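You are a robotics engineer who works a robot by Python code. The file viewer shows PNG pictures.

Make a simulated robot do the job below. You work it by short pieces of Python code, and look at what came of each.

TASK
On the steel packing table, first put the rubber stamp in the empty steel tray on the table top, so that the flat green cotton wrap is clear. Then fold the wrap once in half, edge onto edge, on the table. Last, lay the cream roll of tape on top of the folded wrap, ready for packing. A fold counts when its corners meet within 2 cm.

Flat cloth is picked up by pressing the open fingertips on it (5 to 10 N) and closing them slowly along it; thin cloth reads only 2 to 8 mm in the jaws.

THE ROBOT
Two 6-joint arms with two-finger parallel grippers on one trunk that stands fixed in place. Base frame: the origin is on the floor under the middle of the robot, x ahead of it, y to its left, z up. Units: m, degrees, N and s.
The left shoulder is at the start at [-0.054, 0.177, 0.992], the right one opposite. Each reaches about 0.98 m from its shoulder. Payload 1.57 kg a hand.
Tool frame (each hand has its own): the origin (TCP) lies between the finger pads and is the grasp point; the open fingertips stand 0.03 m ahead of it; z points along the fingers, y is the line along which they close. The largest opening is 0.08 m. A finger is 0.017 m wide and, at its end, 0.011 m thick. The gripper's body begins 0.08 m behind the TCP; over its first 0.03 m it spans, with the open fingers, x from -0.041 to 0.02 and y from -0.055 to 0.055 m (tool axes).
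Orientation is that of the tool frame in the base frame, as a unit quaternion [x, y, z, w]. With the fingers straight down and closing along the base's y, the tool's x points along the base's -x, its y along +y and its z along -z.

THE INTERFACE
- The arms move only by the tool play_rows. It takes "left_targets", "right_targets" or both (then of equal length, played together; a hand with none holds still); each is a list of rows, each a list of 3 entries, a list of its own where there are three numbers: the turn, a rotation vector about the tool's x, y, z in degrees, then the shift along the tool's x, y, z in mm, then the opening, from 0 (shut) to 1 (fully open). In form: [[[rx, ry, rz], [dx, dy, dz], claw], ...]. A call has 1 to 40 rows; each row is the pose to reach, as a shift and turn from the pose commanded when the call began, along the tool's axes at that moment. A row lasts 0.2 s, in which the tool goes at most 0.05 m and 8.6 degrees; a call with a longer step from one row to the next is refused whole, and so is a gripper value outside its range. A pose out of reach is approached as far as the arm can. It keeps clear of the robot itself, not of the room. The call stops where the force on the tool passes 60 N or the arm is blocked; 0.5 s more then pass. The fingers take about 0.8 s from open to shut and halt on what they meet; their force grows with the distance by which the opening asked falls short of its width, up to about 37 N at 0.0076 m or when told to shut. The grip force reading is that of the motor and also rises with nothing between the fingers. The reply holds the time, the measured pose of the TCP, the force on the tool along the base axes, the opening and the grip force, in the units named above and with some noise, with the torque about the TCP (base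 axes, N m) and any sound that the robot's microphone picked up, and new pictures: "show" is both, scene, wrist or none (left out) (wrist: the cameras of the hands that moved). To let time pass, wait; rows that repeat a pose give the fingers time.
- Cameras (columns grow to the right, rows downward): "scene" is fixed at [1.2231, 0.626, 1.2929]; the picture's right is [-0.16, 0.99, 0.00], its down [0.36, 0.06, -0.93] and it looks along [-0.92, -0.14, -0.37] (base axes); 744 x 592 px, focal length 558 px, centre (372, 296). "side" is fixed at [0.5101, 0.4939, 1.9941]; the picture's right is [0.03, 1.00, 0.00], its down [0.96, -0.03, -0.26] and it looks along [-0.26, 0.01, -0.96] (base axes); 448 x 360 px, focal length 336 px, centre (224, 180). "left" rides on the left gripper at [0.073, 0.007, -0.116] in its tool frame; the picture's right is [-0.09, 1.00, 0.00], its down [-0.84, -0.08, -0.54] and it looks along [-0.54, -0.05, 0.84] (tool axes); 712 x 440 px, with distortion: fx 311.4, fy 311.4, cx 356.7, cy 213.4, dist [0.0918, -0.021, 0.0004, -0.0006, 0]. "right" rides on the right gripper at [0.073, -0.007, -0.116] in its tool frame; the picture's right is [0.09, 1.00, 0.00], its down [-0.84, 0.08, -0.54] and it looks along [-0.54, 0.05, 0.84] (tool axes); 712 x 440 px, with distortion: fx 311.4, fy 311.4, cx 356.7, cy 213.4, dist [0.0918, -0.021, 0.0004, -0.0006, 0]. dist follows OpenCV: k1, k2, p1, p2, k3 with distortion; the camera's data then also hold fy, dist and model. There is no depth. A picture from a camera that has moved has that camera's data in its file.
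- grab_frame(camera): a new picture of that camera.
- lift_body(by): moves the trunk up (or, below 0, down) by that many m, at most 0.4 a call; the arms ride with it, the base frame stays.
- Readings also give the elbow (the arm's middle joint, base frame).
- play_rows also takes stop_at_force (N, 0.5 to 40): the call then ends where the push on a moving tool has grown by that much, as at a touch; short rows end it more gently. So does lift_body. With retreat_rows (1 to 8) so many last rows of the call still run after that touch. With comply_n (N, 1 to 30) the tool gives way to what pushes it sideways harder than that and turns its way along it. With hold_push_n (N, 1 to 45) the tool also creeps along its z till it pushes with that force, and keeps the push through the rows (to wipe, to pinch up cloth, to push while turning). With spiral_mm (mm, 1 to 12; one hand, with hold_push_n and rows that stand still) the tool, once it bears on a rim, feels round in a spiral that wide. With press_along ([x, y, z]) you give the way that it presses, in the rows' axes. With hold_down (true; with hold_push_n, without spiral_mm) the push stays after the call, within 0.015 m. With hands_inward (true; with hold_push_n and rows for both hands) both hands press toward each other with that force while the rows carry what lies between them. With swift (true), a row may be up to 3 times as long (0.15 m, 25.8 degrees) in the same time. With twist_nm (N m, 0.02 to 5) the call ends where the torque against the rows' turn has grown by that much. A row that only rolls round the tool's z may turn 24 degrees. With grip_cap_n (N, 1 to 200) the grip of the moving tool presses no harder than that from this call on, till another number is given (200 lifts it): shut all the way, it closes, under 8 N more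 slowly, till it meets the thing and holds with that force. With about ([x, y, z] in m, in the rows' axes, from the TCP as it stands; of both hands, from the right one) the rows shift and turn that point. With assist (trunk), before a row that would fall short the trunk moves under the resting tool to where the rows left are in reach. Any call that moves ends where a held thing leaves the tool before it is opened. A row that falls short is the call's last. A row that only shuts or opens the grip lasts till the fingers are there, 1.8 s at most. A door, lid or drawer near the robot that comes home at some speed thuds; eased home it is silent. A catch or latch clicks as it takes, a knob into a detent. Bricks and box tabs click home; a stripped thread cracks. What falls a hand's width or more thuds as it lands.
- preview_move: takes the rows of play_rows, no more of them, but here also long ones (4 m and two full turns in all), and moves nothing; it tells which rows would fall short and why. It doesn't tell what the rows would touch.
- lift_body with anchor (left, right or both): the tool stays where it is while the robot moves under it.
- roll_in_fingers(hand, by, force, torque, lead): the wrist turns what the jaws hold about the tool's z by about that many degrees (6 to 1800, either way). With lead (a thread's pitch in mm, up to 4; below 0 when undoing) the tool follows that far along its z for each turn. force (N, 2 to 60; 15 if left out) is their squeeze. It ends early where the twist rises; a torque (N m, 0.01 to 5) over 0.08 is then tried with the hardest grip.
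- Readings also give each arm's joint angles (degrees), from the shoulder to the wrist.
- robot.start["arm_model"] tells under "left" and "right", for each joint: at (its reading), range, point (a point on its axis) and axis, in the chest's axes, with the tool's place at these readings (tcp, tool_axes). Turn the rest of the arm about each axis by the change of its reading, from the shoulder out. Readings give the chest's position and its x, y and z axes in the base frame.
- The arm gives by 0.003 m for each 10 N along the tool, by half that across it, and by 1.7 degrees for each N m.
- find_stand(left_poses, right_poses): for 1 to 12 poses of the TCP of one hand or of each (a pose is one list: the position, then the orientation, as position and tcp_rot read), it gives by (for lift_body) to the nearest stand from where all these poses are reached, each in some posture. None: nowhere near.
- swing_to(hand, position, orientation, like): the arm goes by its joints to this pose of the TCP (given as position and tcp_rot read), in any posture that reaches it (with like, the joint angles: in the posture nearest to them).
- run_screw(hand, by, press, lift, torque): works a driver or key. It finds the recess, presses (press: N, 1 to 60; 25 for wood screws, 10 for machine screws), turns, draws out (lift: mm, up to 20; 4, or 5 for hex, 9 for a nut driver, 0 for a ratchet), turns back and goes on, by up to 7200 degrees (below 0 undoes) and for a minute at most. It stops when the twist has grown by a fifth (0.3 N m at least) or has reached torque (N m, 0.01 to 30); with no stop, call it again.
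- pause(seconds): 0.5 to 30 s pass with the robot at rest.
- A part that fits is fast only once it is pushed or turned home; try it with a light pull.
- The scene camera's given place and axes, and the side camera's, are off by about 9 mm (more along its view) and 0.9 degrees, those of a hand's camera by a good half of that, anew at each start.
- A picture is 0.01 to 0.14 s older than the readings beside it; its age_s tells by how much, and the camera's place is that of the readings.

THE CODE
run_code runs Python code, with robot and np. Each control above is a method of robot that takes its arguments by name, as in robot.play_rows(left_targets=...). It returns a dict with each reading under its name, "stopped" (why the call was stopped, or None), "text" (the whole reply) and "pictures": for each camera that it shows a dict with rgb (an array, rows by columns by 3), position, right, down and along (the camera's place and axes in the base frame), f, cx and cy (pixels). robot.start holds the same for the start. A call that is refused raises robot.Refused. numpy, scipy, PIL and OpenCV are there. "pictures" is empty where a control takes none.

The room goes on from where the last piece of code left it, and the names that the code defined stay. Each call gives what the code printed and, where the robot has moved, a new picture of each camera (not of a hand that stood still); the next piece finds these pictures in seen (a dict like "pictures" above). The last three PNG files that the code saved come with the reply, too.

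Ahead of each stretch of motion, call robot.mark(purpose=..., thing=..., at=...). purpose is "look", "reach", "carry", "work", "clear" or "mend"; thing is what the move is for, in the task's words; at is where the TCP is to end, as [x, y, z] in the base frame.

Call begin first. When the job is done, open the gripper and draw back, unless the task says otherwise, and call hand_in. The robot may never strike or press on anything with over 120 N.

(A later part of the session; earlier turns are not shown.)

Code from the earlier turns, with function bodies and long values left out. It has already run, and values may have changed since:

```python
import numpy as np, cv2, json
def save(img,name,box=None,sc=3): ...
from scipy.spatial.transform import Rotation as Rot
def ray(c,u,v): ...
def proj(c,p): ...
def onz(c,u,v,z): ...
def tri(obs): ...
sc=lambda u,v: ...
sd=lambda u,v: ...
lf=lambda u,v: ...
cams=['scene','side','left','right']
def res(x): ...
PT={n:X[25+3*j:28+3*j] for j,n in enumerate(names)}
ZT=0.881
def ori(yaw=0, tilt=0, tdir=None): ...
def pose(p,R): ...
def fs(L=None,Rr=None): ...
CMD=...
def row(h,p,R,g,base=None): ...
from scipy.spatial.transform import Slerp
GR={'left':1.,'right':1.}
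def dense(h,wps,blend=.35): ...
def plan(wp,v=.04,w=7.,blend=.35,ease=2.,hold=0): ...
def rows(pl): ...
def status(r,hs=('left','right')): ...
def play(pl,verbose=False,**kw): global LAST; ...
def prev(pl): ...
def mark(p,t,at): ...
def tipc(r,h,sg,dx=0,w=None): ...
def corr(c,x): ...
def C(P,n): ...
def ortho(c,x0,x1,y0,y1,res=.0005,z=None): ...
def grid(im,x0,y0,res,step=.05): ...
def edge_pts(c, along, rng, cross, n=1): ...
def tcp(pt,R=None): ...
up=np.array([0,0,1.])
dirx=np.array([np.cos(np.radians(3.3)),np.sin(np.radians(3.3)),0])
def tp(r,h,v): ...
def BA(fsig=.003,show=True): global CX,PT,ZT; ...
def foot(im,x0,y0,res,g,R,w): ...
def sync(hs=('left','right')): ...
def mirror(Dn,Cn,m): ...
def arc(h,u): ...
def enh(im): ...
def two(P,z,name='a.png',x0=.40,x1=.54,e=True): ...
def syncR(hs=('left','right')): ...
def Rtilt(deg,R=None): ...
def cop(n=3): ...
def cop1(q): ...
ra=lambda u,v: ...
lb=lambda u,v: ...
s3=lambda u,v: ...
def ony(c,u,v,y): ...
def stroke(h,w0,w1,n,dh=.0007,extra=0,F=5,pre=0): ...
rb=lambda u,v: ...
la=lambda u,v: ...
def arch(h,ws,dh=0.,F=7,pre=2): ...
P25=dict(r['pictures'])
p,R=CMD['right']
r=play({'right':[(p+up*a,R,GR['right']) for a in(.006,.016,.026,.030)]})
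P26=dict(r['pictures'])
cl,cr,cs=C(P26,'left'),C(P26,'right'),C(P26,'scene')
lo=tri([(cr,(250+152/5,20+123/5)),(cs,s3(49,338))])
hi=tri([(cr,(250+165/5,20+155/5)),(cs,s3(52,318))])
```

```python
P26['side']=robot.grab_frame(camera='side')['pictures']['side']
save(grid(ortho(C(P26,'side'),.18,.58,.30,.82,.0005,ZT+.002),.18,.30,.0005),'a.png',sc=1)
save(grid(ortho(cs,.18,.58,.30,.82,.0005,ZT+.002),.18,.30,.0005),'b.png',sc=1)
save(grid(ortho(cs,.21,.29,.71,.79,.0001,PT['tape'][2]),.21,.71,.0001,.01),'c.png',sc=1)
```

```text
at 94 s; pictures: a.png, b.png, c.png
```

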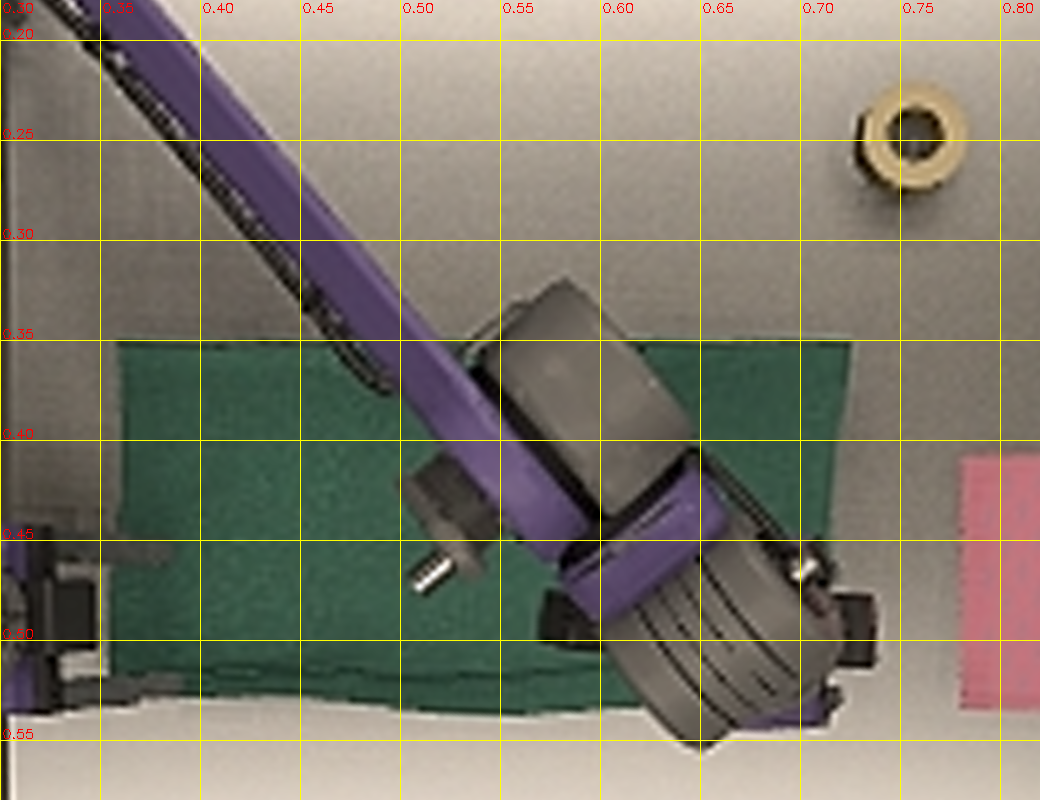

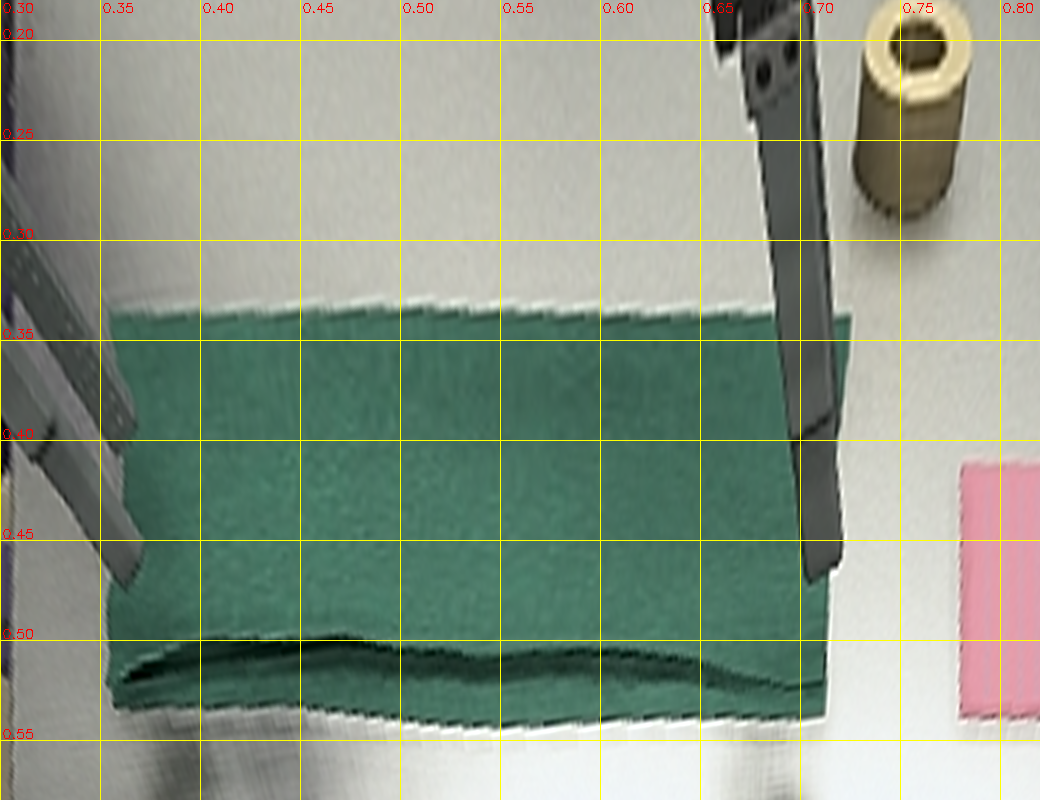

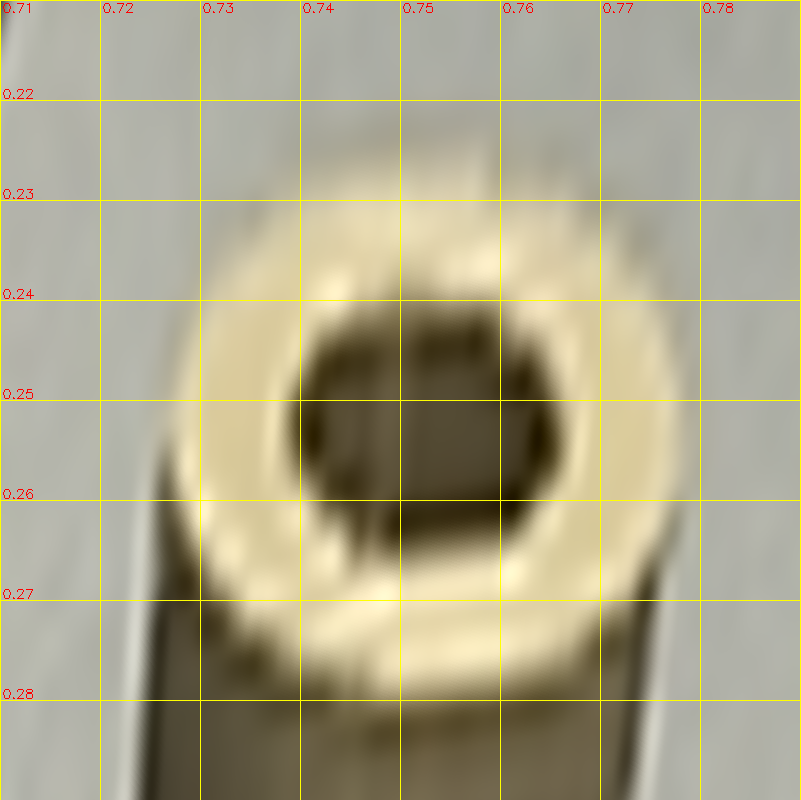

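```python
syncR()
T=np.array([.252,.7528,0]);Rtp=ori(88,0)
gT=np.array([T[0],T[1],.916])
pL,RL=CMD['left'];pR,RR=CMD['right']
mid=Slerp([0,1],Rot.concatenate([RL,Rtp]))
pl=plan({'left':[(pL+[-.06,.015,.045],mid(.3),.75),(gT+[.02,-.005,.085],Rtp,1.),(gT+up*.045,Rtp,1.)],
         'right':[(pR+[-.003,-.04,.055],RR,.8),(pR+[-.015,-.13,.11],RR,1.),([.47,.19,1.07],RR,1.)]},v=.04,blend=.35)
if 'every row' in prev(pl):
    mark('reach','cream roll of tape',gT)
    r=play(pl)
```

```text
10 rows: every row is in reach
t 96.6 stopped None
left [0.2524 0.7511 0.9618] cmd [0.252  0.7528 0.961 ] dR [-0.1 -0.2 -0.1] F [-0.3, -1.5, 0.5] w 0.0797 gf 0.0 j [64.2, 40.2, 0.0, 95.6, 7.2, 86.3, 23.8]
right [0.4661 0.1918 1.0723] cmd [0.47 0.19 1.07] dR [-0.1  0.2  0. ] F [0.0, -0.1, 0.7] w 0.08 gf 0.1 j [-28.9, 23.0, 0.0, 84.6, 22.4, 71.4, -70.3]
at 97 s; pictures: scene, right, left, side
```

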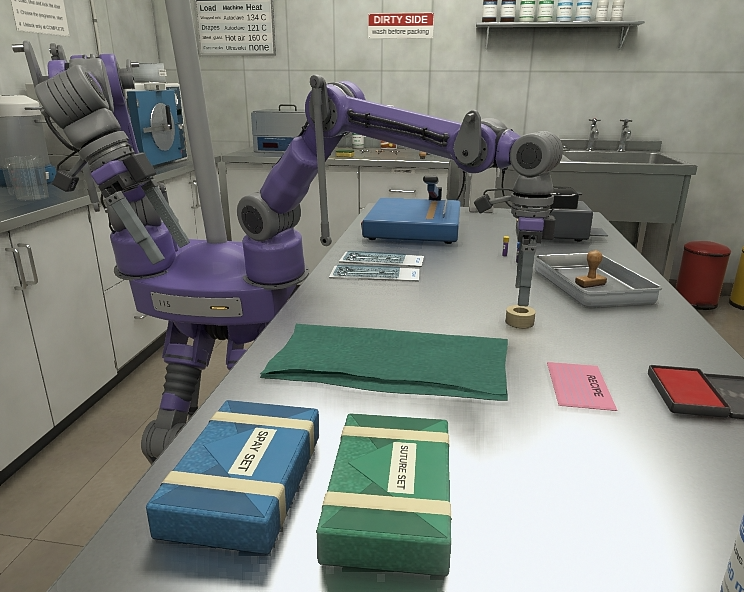

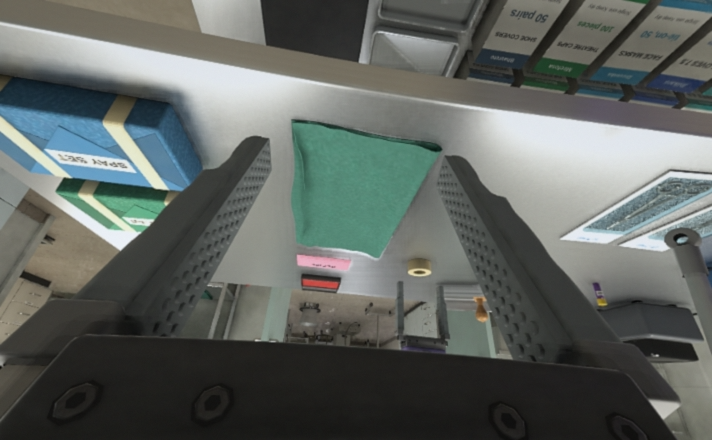

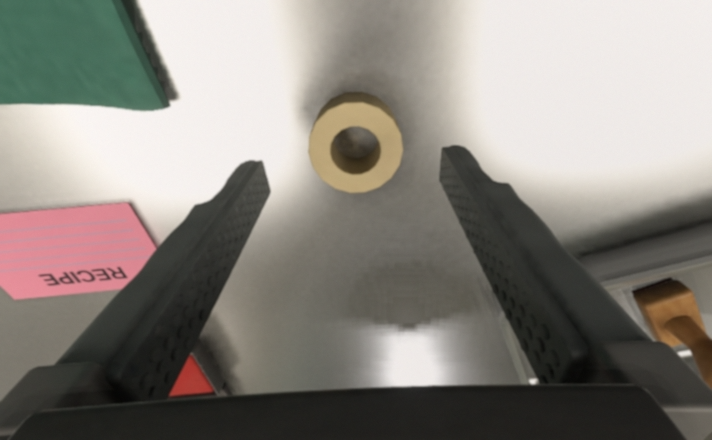

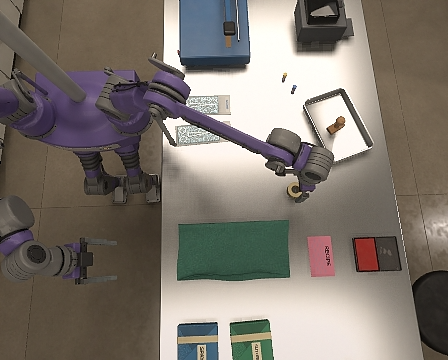

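```python
P27=dict(seen)
tt=onz(C(P27,'left'),355.5,149.5,PT['tape'][2]);print(tt)
sync(('left',))
gT=np.array([(tt[0]+T[0])/2,(tt[1]+T[1])/2,.917])
pl=plan({'left':[(gT,Rtp,.9)]},v=.018,ease=1)
pl['left']+=[(gT,Rtp,.85),(gT,Rtp,0)]
r=play(pl,grip_cap_n=15)
```

```text
[0.2513 0.7526 0.9034]
t 101.5 stopped None
left [0.252  0.7532 0.9174] cmd [0.2517 0.7527 0.917 ] dR [-0.1  0.1 -0.2] F [-0.8, -0.7, -0.4] w 0.0002 gf 0.0 j [64.0, 42.8, 0.0, 102.0, 7.3, 86.6, 24.0]
at 102 s; pictures: scene, left, side
```

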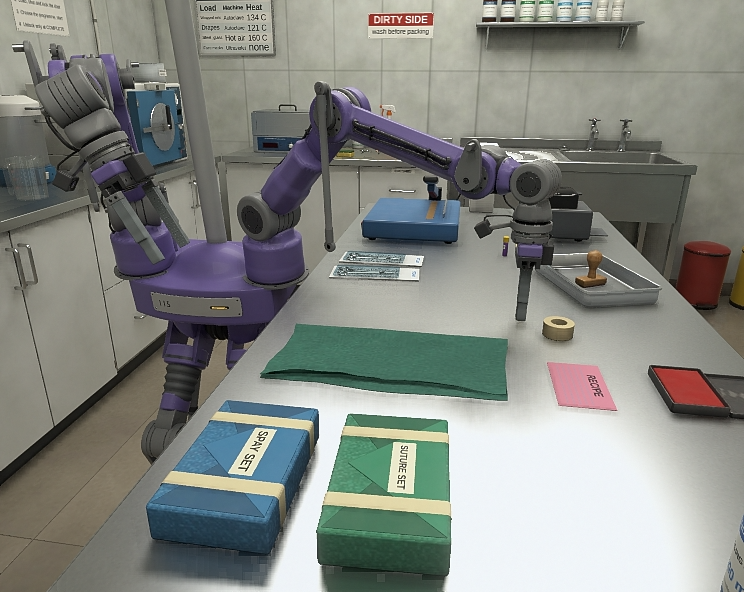

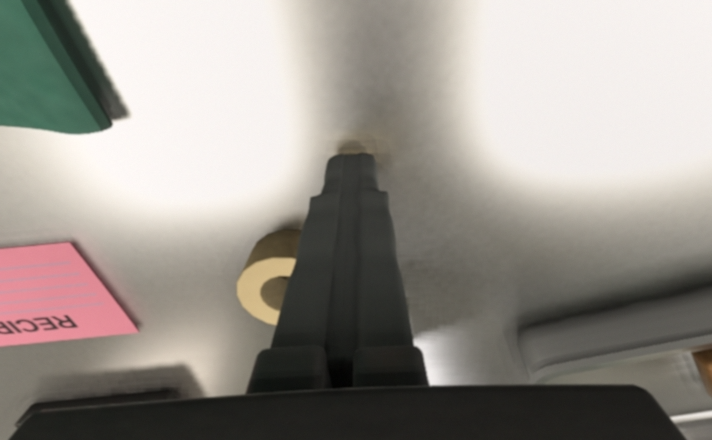

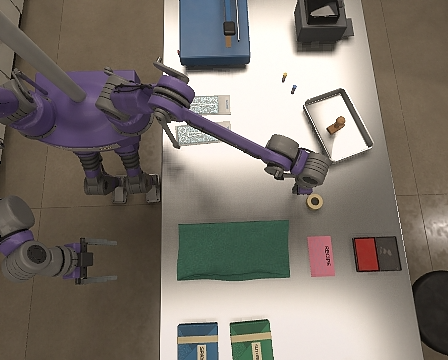

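```python
print(r['text'])
P28=dict(seen);r28=r
cs,cd,cl=C(P28,'scene'),C(P28,'side'),C(P28,'left')
save(P28['scene']['rgb'],'a.png',(490,280,600,360),10)
save(P27['left']['rgb'],'b.png',(230,70,480,230),5)
a=grid(ortho(cs,.24,.34,.77,.87,.0002,PT['tape'][2]),.24,.77,.0002,.01);b=grid(ortho(cd,.24,.34,.77,.87,.0002,PT['tape'][2]),.24,.77,.0002,.01);c=grid(ortho(cl,.24,.34,.77,.87,.0002,PT['tape'][2]),.24,.77,.0002,.01)
save(np.hstack([a,b,c]),'c.png',sc=1)
```

```text
time: 101.5
left_position: [0.252, 0.7532, 0.9174]
left_tcp_rot: [-0.696, 0.718, 0.0, -0.001]
left_contact_force: [-0.8, -0.7, -0.4]
left_mean force: [0.02, -0.1, 0.01]
left_torque: [0.03, 0.02, -0.01]
left_gripper_width: 0.0002
left_finger_force: 0.0
left_joint angles: [64.0, 42.8, 0.0, 102.0, 7.3, 86.6, 24.0]
left_elbow: [0.0826, 0.3872, 1.2253]
right_position: [0.4661, 0.1929, 1.0727]
right_tcp_rot: [0.707, -0.665, -0.174, -0.169]
right_contact_force: [-0.4, -0.4, -0.8]
right_mean force: [0.05, -0.04, -0.18]
right_torque: [0.02, -0.01, 0.01]
right_gripper_width: 0.08
right_finger_force: 0.1
right_joint angles: [-28.9, 23.1, 0.0, 84.6, 22.3, 71.4, -70.3]
right_elbow: [0.1061, -0.1098, 1.2877]
left joints allow a turn about the tool's z of: [190.0, -140.0]
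trunk travel left (down, up): [-0.275, 0.053]
chest position: [-0.0853, -0.0008, 0.9965]
chest axes: [[0.9899, 0.0, -0.1418], [0.0, 1.0, 0.0], [0.1418, 0.0, 0.9899]]
at 102 s; pictures: a.png, b.png, c.png
```

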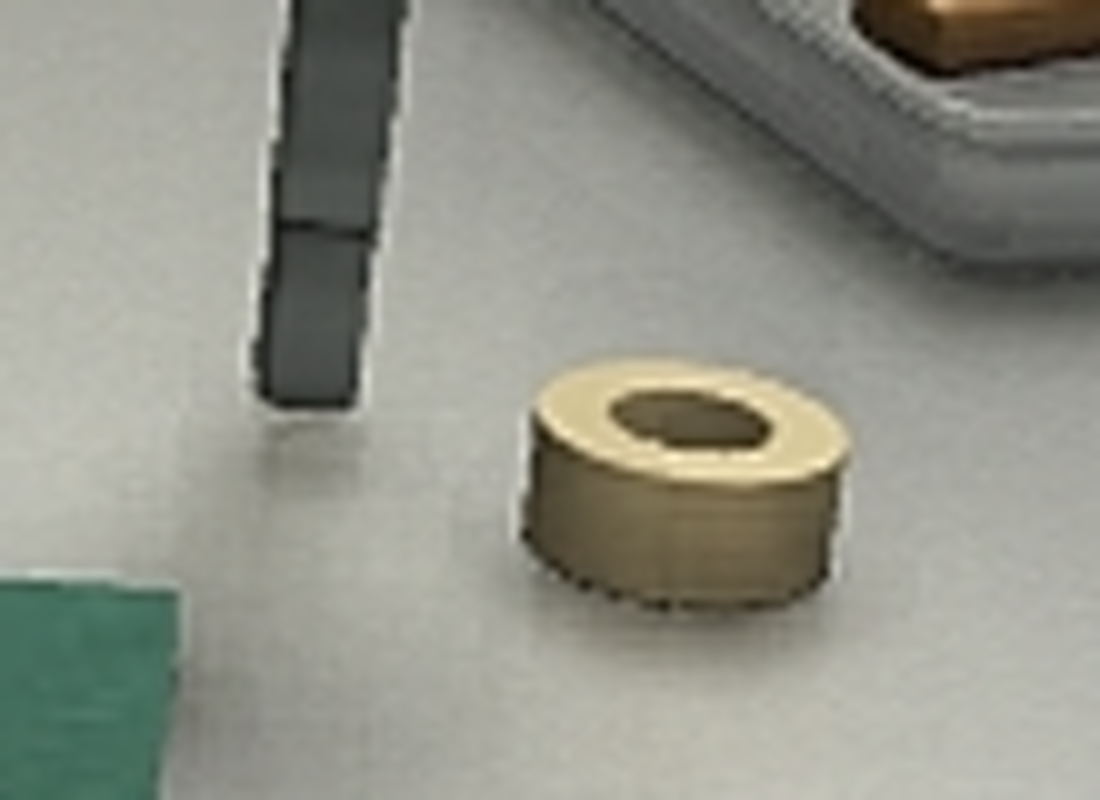

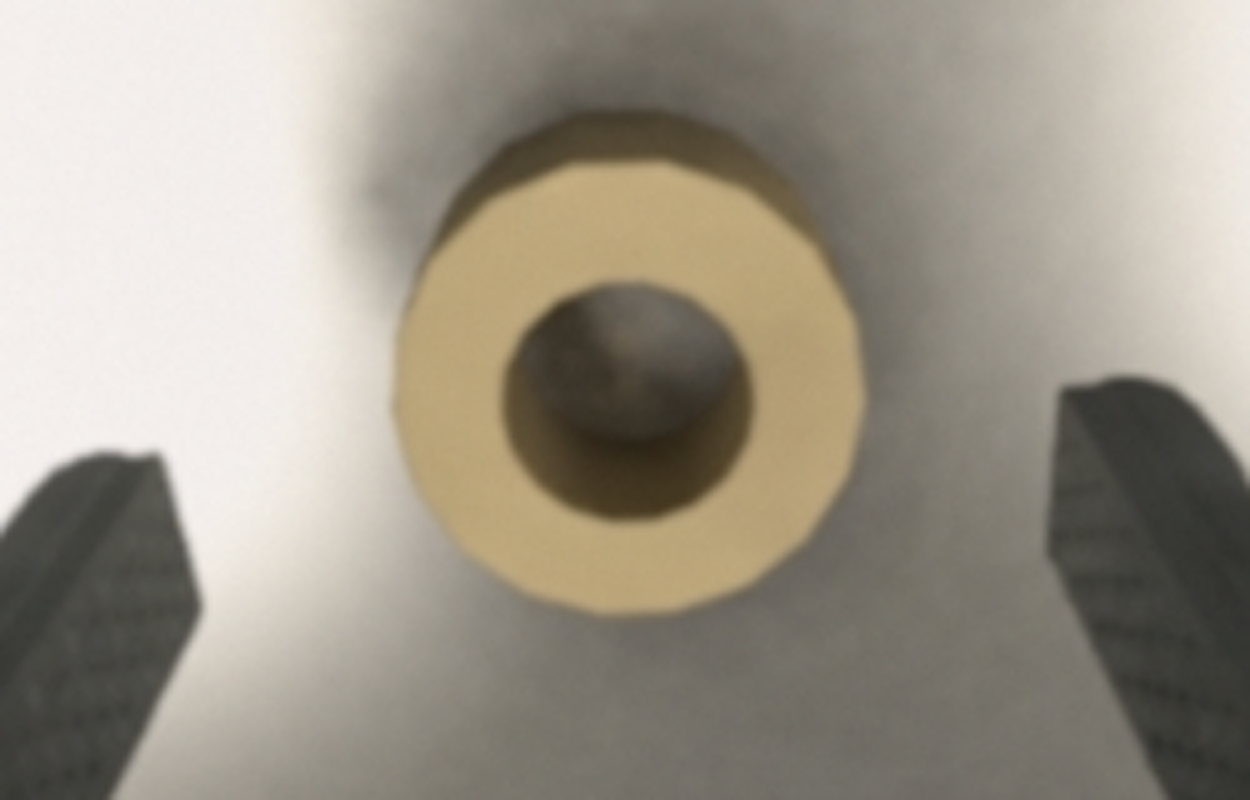

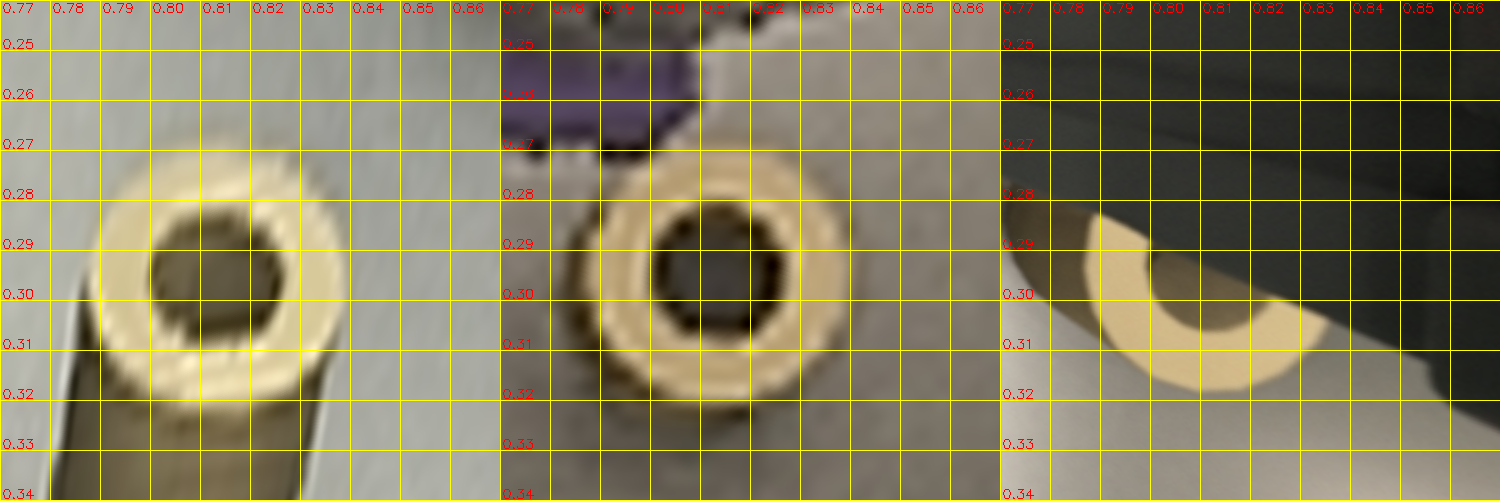

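```python
sync(('left',))
T=np.array([.294,.8128,0]);ey=Rtp.apply([0,1,0]);print(ey)
WO=.024
gT=T+ey*.0175;gT[2]=.918
p=CMD['left'][0]
pl=plan({'left':[(p+[.005,.012,.034],Rtp,.15),(gT+up*.031,Rtp,WO/.08)]},v=.025,ease=1,blend=.25,hold=1)
if 'every row' in prev(pl):
    mark('mend','cream roll of tape',gT)
    r=play(pl)
    P29=dict(r['pictures']);P29['left']=robot.grab_frame(camera='left')['pictures']['left'];r29=r
    im=grid(ortho(C(P29,'left'),.255,.335,.775,.855,.0001,PT['tape'][2]),.255,.775,.0001,.01)
    for sg in(-1,1):
        q=[tp(r,'left',[a,sg*(WO/2+b),0]) for a,b in[(-.0085,0),(.0085,0),(.0085,.011),(-.0085,.011)]]
        cv2.polylines(im,[np.array([[(x[1]-.775)/.0001,(x[0]-.255)/.0001] for x in q],'i4')],True,(255,0,0),2)
    save(im,'a.png',sc=1)
```

```text
[-0.9994  0.0349  0.    ]
6 rows: every row is in reach
t 104.1 stopped None
left [0.2738 0.8145 0.9493] cmd [0.2765 0.8134 0.949 ] dR [-0.3  0.  -0.2] F [0.0, 0.5, 0.0] w 0.024 gf 0.1 j [64.8, 57.8, 0.0, 83.0, 7.1, 86.6, 23.2]
at 104 s; pictures: scene, left, side, a.png
```

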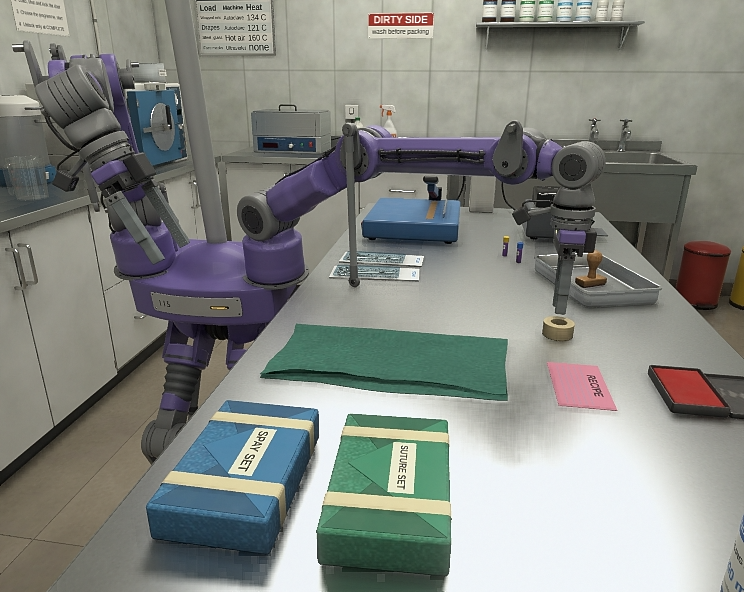

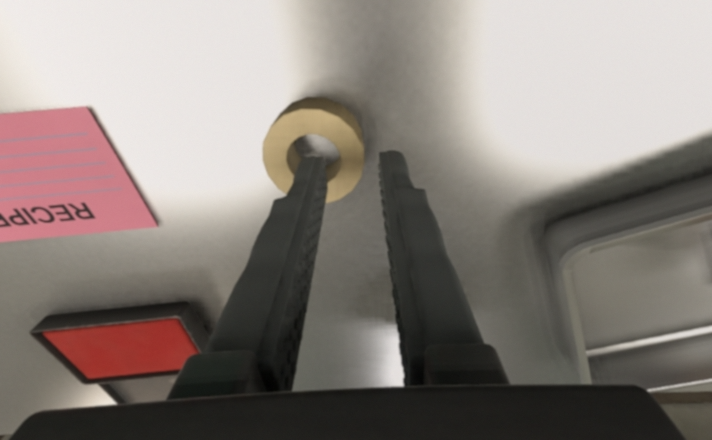

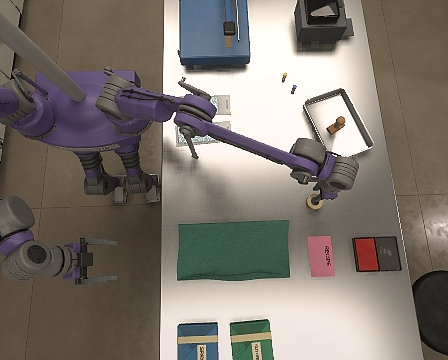

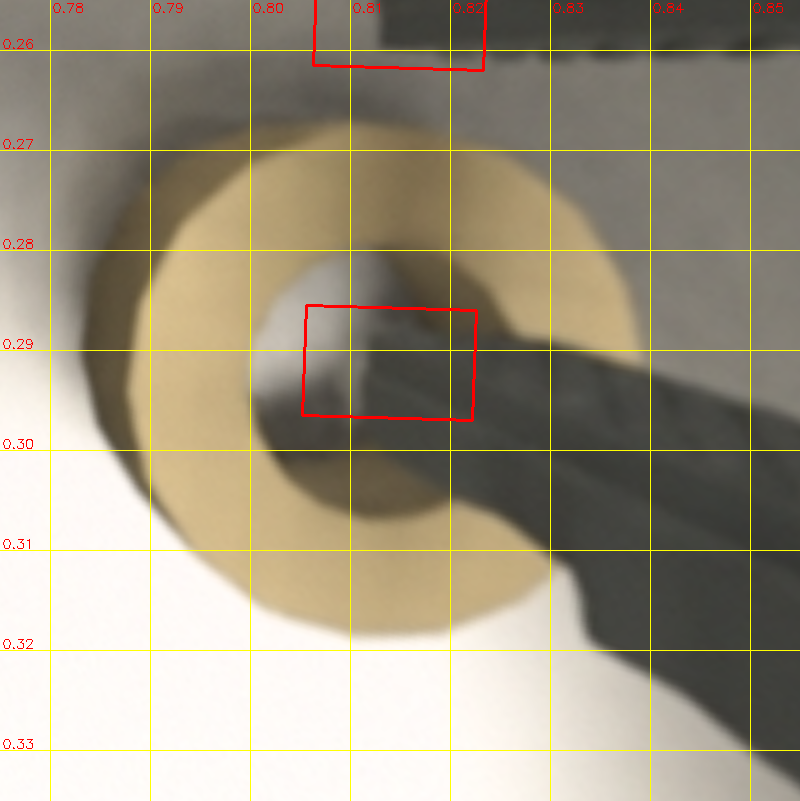

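```python
print(r['left_elbow'],tri([(C(P29,'scene'),(354.5,287)),(C(P29,'side'),(196.5,157))]))
save(P29['scene']['rgb'],'a.png',(310,240,420,320),10)
save(P29['side']['rgb'],'b.png',(165,100,245,180),10)
def elbow_z(wr):
    sh=np.array([-.0538,.1766,.993]);a,b=.343,.416
    d=wr-sh;D=np.linalg.norm(d);al=np.arccos((a*a+D*D-b*b)/(2*a*D));el=np.arcsin(d[2]/D)
    return sh[2]+a*np.sin(al+el)
for z in(.9493,.918,.96): print(z,elbow_z(np.array([.2755,.8135,z+.22])))
```

```text
Traceback (most recent call last):
  File "code62", line 2, in <module>
    print(r['left_elbow'],tri([(C(P29,'scene'),(354.5,287)),(C(P29,'side'),(196.5,157))]))
                                ~^^^^^^^^^^^^^
  File "code12", line 3, in C
    def C(P,n): return corr(P[n],CX[n])
                            ~^^^
KeyError: 'scene'
at 104 s; pictures: none, as the robot has not moved
```

```python
for c in('scene','side'): P29[c]=robot.grab_frame(camera=c)['pictures'][c]
print(r['left_elbow'],tri([(C(P29,'scene'),(354.5,287)),(C(P29,'side'),(196.5,157))]))
save(P29['scene']['rgb'],'a.png',(310,240,420,320),8)
save(P29['side']['rgb'],'b.png',(165,100,245,180),8)
def elbow_z(wr):
    sh=np.array([-.0538,.1766,.993]);a,b=.343,.416
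    d=wr-sh;D=np.linalg.norm(d);al=np.arccos((a*a+D*D-b*b)/(2*a*D));el=np.arcsin(d[2]/D)
    return sh[2]+a*np.sin(al+el)
for z in(.9493,.918,.96): print(z,elbow_z(np.array([.2755,.8135,z+.22])))
```

```text
[0.0935, 0.4379, 1.1584] (array([0.1163, 0.4206, 0.8779]), [array([ 0.8, -0. ]), array([-0.5,  0.1])])
0.9493 1.1571488679157798
0.918 1.1567020471975409
0.96 1.1562234782113168
at 104 s; pictures: a.png, b.png
```

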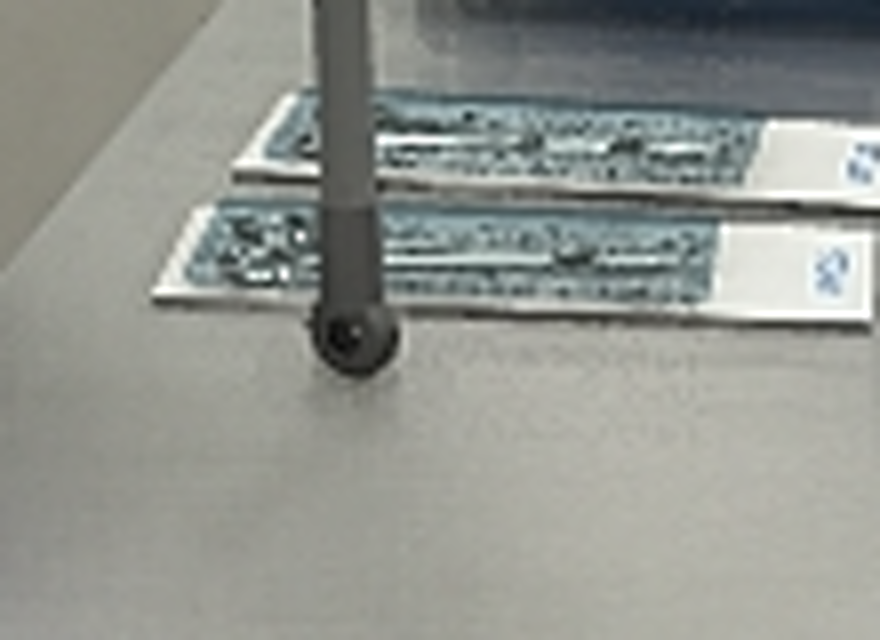

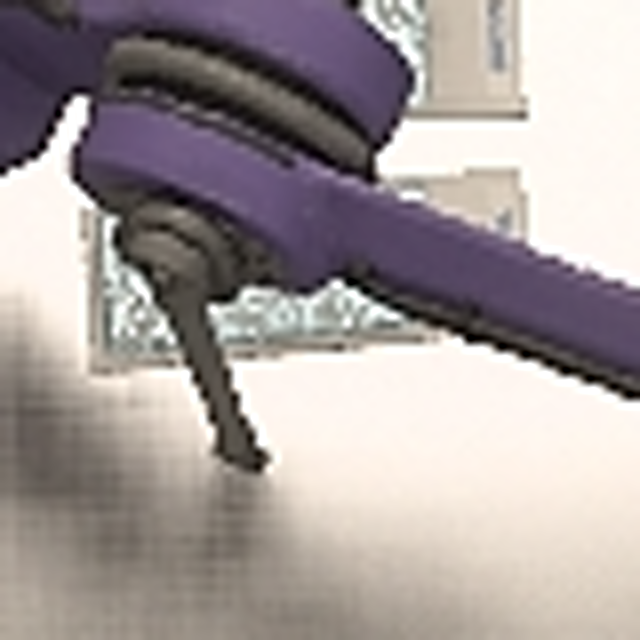

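```python
syncR(('left',))
Rw=ori(88,4)
tipC=np.array([.2934,.8138,0])+ey*.0175
def tw(z): return np.array([tipC[0],tipC[1],z])-Rw.apply([0,0,.03])
p,R=CMD['left'];S2=Slerp([0,1],Rot.concatenate([R,Rw]))
L=[(p+(tw(.909)-p)*k,S2(k),WO/.08) for k in(.4,.8,1,1)]
r=play({'left':L},show='none')
err=tp(r,'left',[0,0,.03])-[tipC[0],tipC[1],.909];print('err',err,r['left_elbow'])
sync(('left',))
L=[(tw(z),Rw,WO/.08) for z in(.906,.9025,.899,.895,.891,.888)]
r=play({'left':L},stop_at_force=3)
print('err',tp(r,'left',[0,0,.03])-[tipC[0],tipC[1],.888],r['left_elbow'])
```

```text
t 105.2 stopped None
left [0.2764 0.8105 0.9392] cmd [0.2758 0.8123 0.9389] dR [ 0.  -0.1  0.4] F [1.0, 0.2, -0.8] w 0.024 gf 0.1 j [63.9, 52.6, 0.0, 89.7, 5.6, 82.7, 23.8]
err [ 0.0006 -0.0017  0.0003] [0.0947, 0.4229, 1.1829]
t 106.7 stopped None
left [0.2762 0.8136 0.9161] cmd [0.2758 0.8123 0.9179] dR [0.  0.  0.4] F [-0.1, 0.1, -0.1] w 0.024 gf 0.0 j [63.8, 53.5, 0.0, 92.6, 5.7, 82.7, 23.9]
err [ 0.0004  0.0013 -0.0018] [0.0965, 0.4274, 1.1802]
at 107 s; pictures: scene, left, side
```

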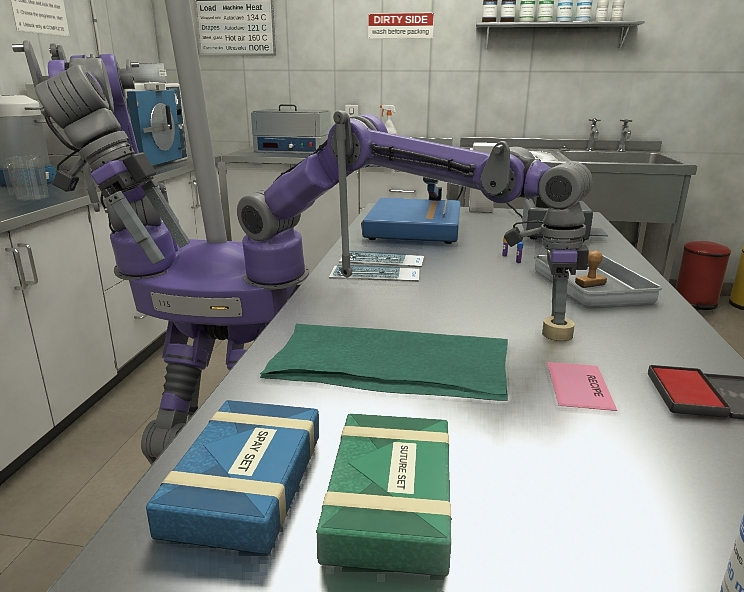

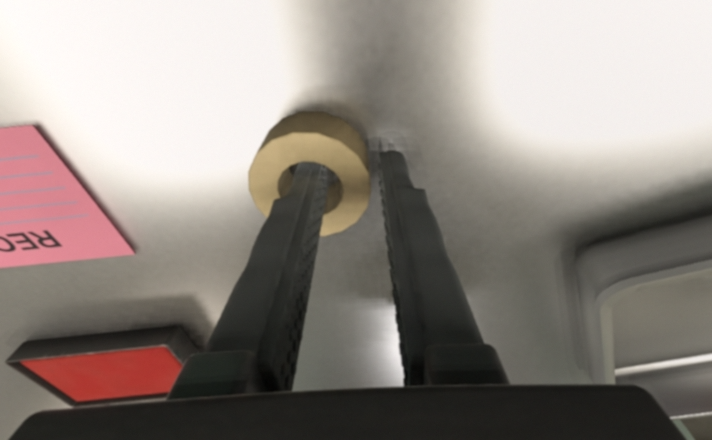

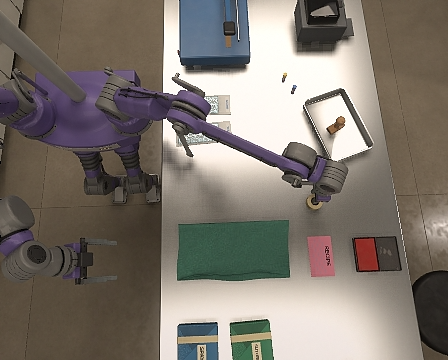

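```python
p,R=CMD['left']
r=play({'left':[(p,R,0)]},grip_cap_n=7)
```

```text
t 107.9 stopped None
left [0.2762 0.8136 0.9162] cmd [0.2758 0.8123 0.9179] dR [0.  0.  0.4] F [-0.3, -0.4, -0.2] w 0.0152 gf 9.3 j [63.8, 53.6, 0.0, 92.6, 5.7, 82.7, 23.9]
at 108 s; pictures: scene, left, side
```

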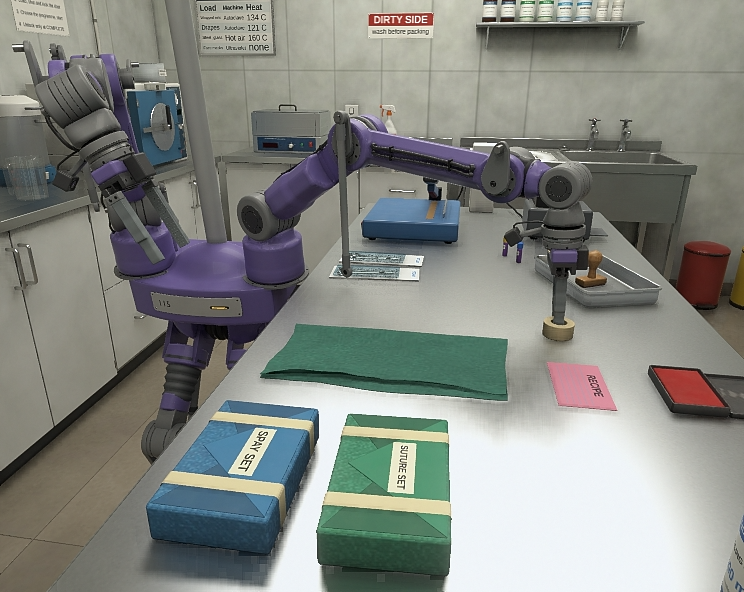

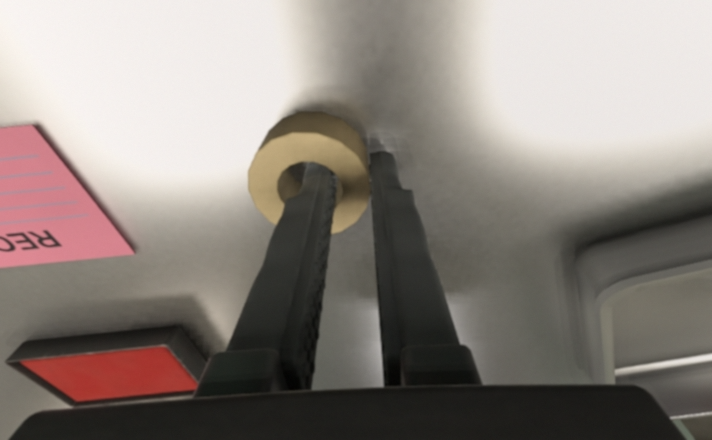

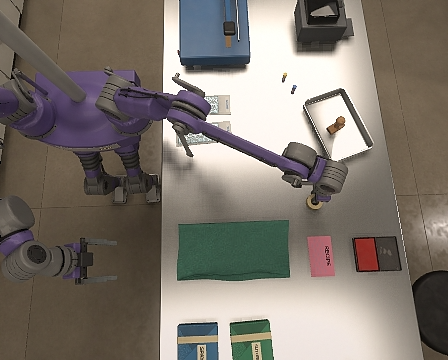

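```python
P30=dict(seen);r30=r
p,R=CMD['left']
Rp=ori(84,2)
dest=np.array([.450,.538,0])+Rp.apply([0,.0175,0]);dest[2]=.932
pl=plan({'left':[(p+[.004,-.012,.048],R,0),([dest[0]-.006,dest[1]+.012,.975],Rp,0),(dest,Rp,0)]},v=.035,blend=.3,hold=1)
if 'every row' in prev(pl):
    mark('carry','cream roll of tape',[dest[0],dest[1],.919])
    r=play(pl)
```

```text
14 rows: every row is in reach
t 110.9 stopped None
left [0.4319 0.5418 0.9318] cmd [0.4326 0.5398 0.932 ] dR [ 0.5 -0.1 -0.2] F [-0.9, -0.7, -0.9] w 0.0153 gf 8.6 j [38.2, 29.8, 0.0, 103.2, 3.9, 81.9, 45.9]
at 111 s; pictures: scene, left, side
```

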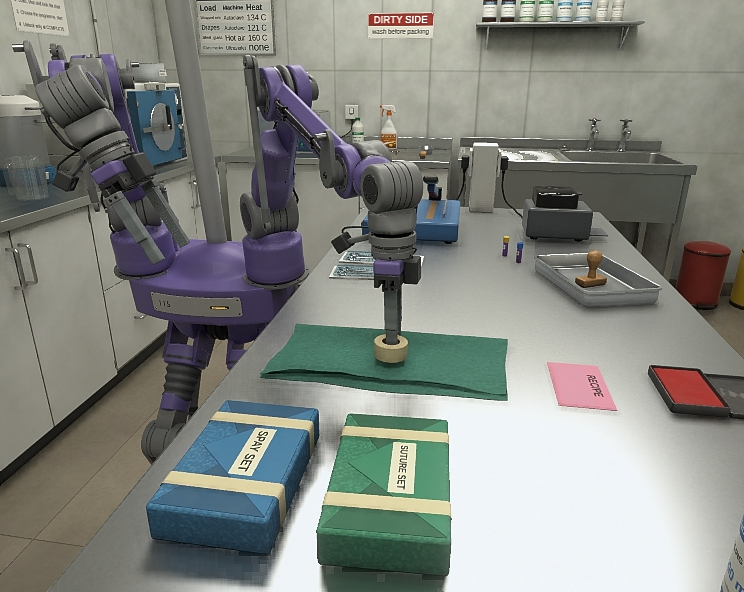

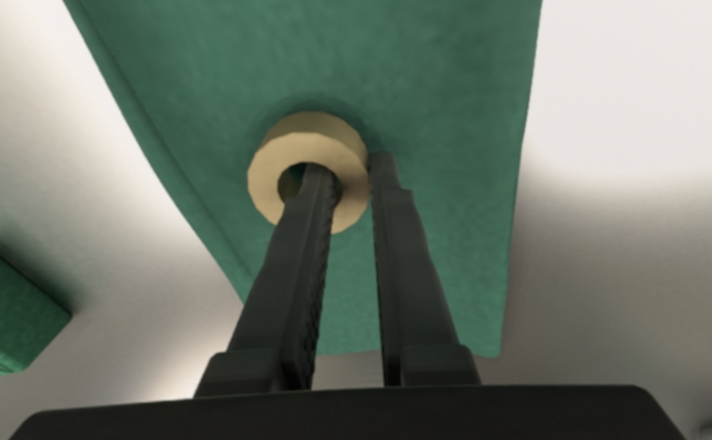

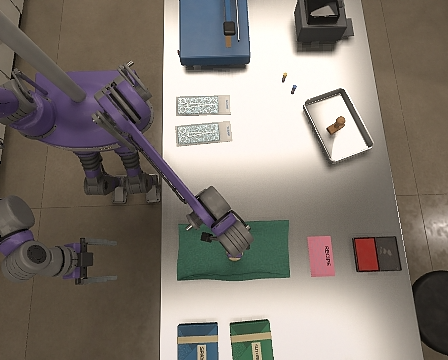

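```python
sync(('left',));p,R=CMD['left']
r=play({'left':[(p-up*z,R,0) for z in(.004,.008,.011,.013,.015,.017)]},stop_at_force=2)
```

```text
time: 112.5
left_position: [0.4312, 0.5414, 0.9185]
left_tcp_rot: [-0.67, 0.742, 0.009, 0.015]
left_contact_force: [-0.4, 0.6, 0.4]
left_torque: [-0.01, 0.01, -0.02]
left_gripper_width: 0.0152
left_finger_force: 8.6
left_joint angles: [37.9, 30.5, 0.0, 105.1, 3.9, 81.9, 46.1]
left_elbow: [0.1226, 0.2837, 1.2649]
right_position: [0.466, 0.1929, 1.0728]
right_tcp_rot: [0.707, -0.665, -0.174, -0.169]
right_contact_force: [0.4, 0.0, 0.4]
right_torque: [0.04, -0.02, -0.02]
right_gripper_width: 0.08
right_finger_force: 0.0
right_joint angles: [-29.0, 23.1, 0.0, 84.6, 22.3, 71.4, -70.3]
right_elbow: [0.1061, -0.1098, 1.2877]
left joints allow a turn about the tool's z of: [210.0, -120.0]
trunk travel left (down, up): [-0.275, 0.053]
chest position: [-0.0853, -0.0008, 0.9964]
chest axes: [[0.9899, 0.0, -0.1418], [0.0, 1.0, 0.0], [0.1418, 0.0, 0.9899]]
stopped in row 6 (left hand): the force on the tool changed by as much as was asked; the commanded pose now lies on the row's line, as far along as the tool got
t 112.5 stopped stopped in row 6 (left hand): the force on the tool changed by as much as was asked; the commanded pose now lies on the row's line, as far along as the tool got
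left [0.4312 0.5414 0.9185] cmd [0.4312 0.5414 0.9185] dR [0. 0. 0.] F [-0.4, 0.6, 0.4] w 0.0152 gf 8.6 j [37.9, 30.5, 0.0, 105.1, 3.9, 81.9, 46.1]
at 113 s; pictures: scene, left, side
```

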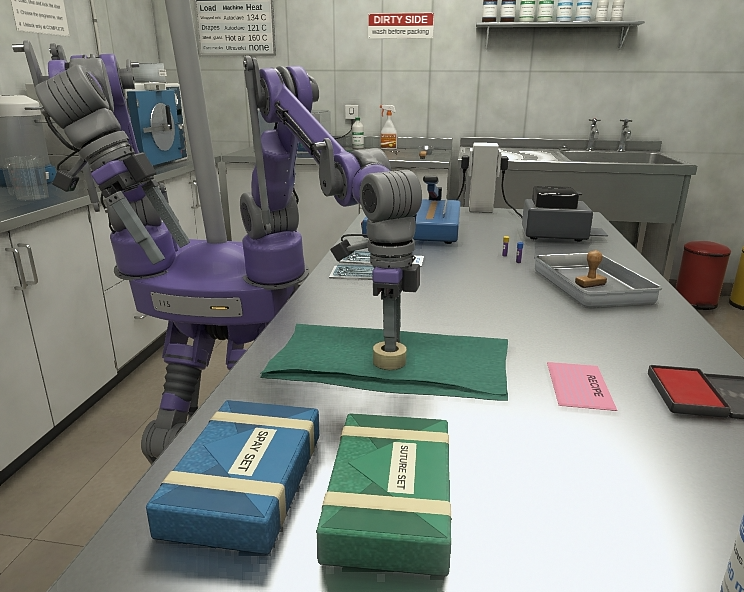

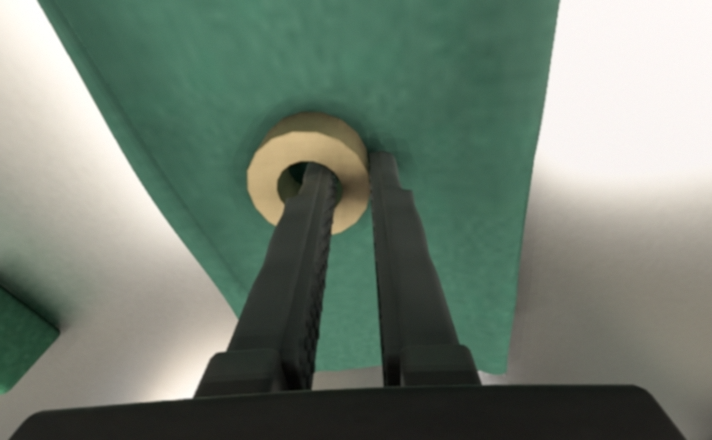

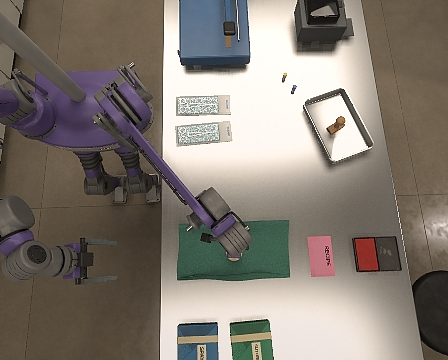

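```python
p,R=CMD['left']
L=[(p,R,.3)]+[(p+np.array(d),R,g) for d,g in[((0,0,.005),.3),((0,0,.014),.3),((0,0,.026),.3),((0,0,.042),.3),((-.003,-.002,.065),.3),((-.010,-.006,.095),.55),((-.020,-.012,.125),.8),((-.028,-.017,.145),1.),((-.032,-.02,.153),1.)]]
mark('clear','cream roll of tape',L[-1][0])
r=play({'left':L})
PF={c:robot.grab_frame(camera=c)['pictures'][c] for c in cams}
save(PF['scene']['rgb'],'a.png',(250,300,530,410),5)
save(PF['left']['rgb'],'b.png',(150,40,480,300),4)
save(PF['right']['rgb'],'c.png',(270,100,470,280),6)
```

```text
t 115.2 stopped None
left [0.4005 0.519  1.0749] cmd [0.3992 0.5214 1.0715] dR [0. 0. 0.] F [-0.3, 0.8, -1.1] w 0.0794 gf 0.0 j [39.7, 18.8, 0.0, 83.2, 4.2, 82.1, 44.3]
at 115 s; pictures: scene, left, side, a.png, b.png, c.png
```

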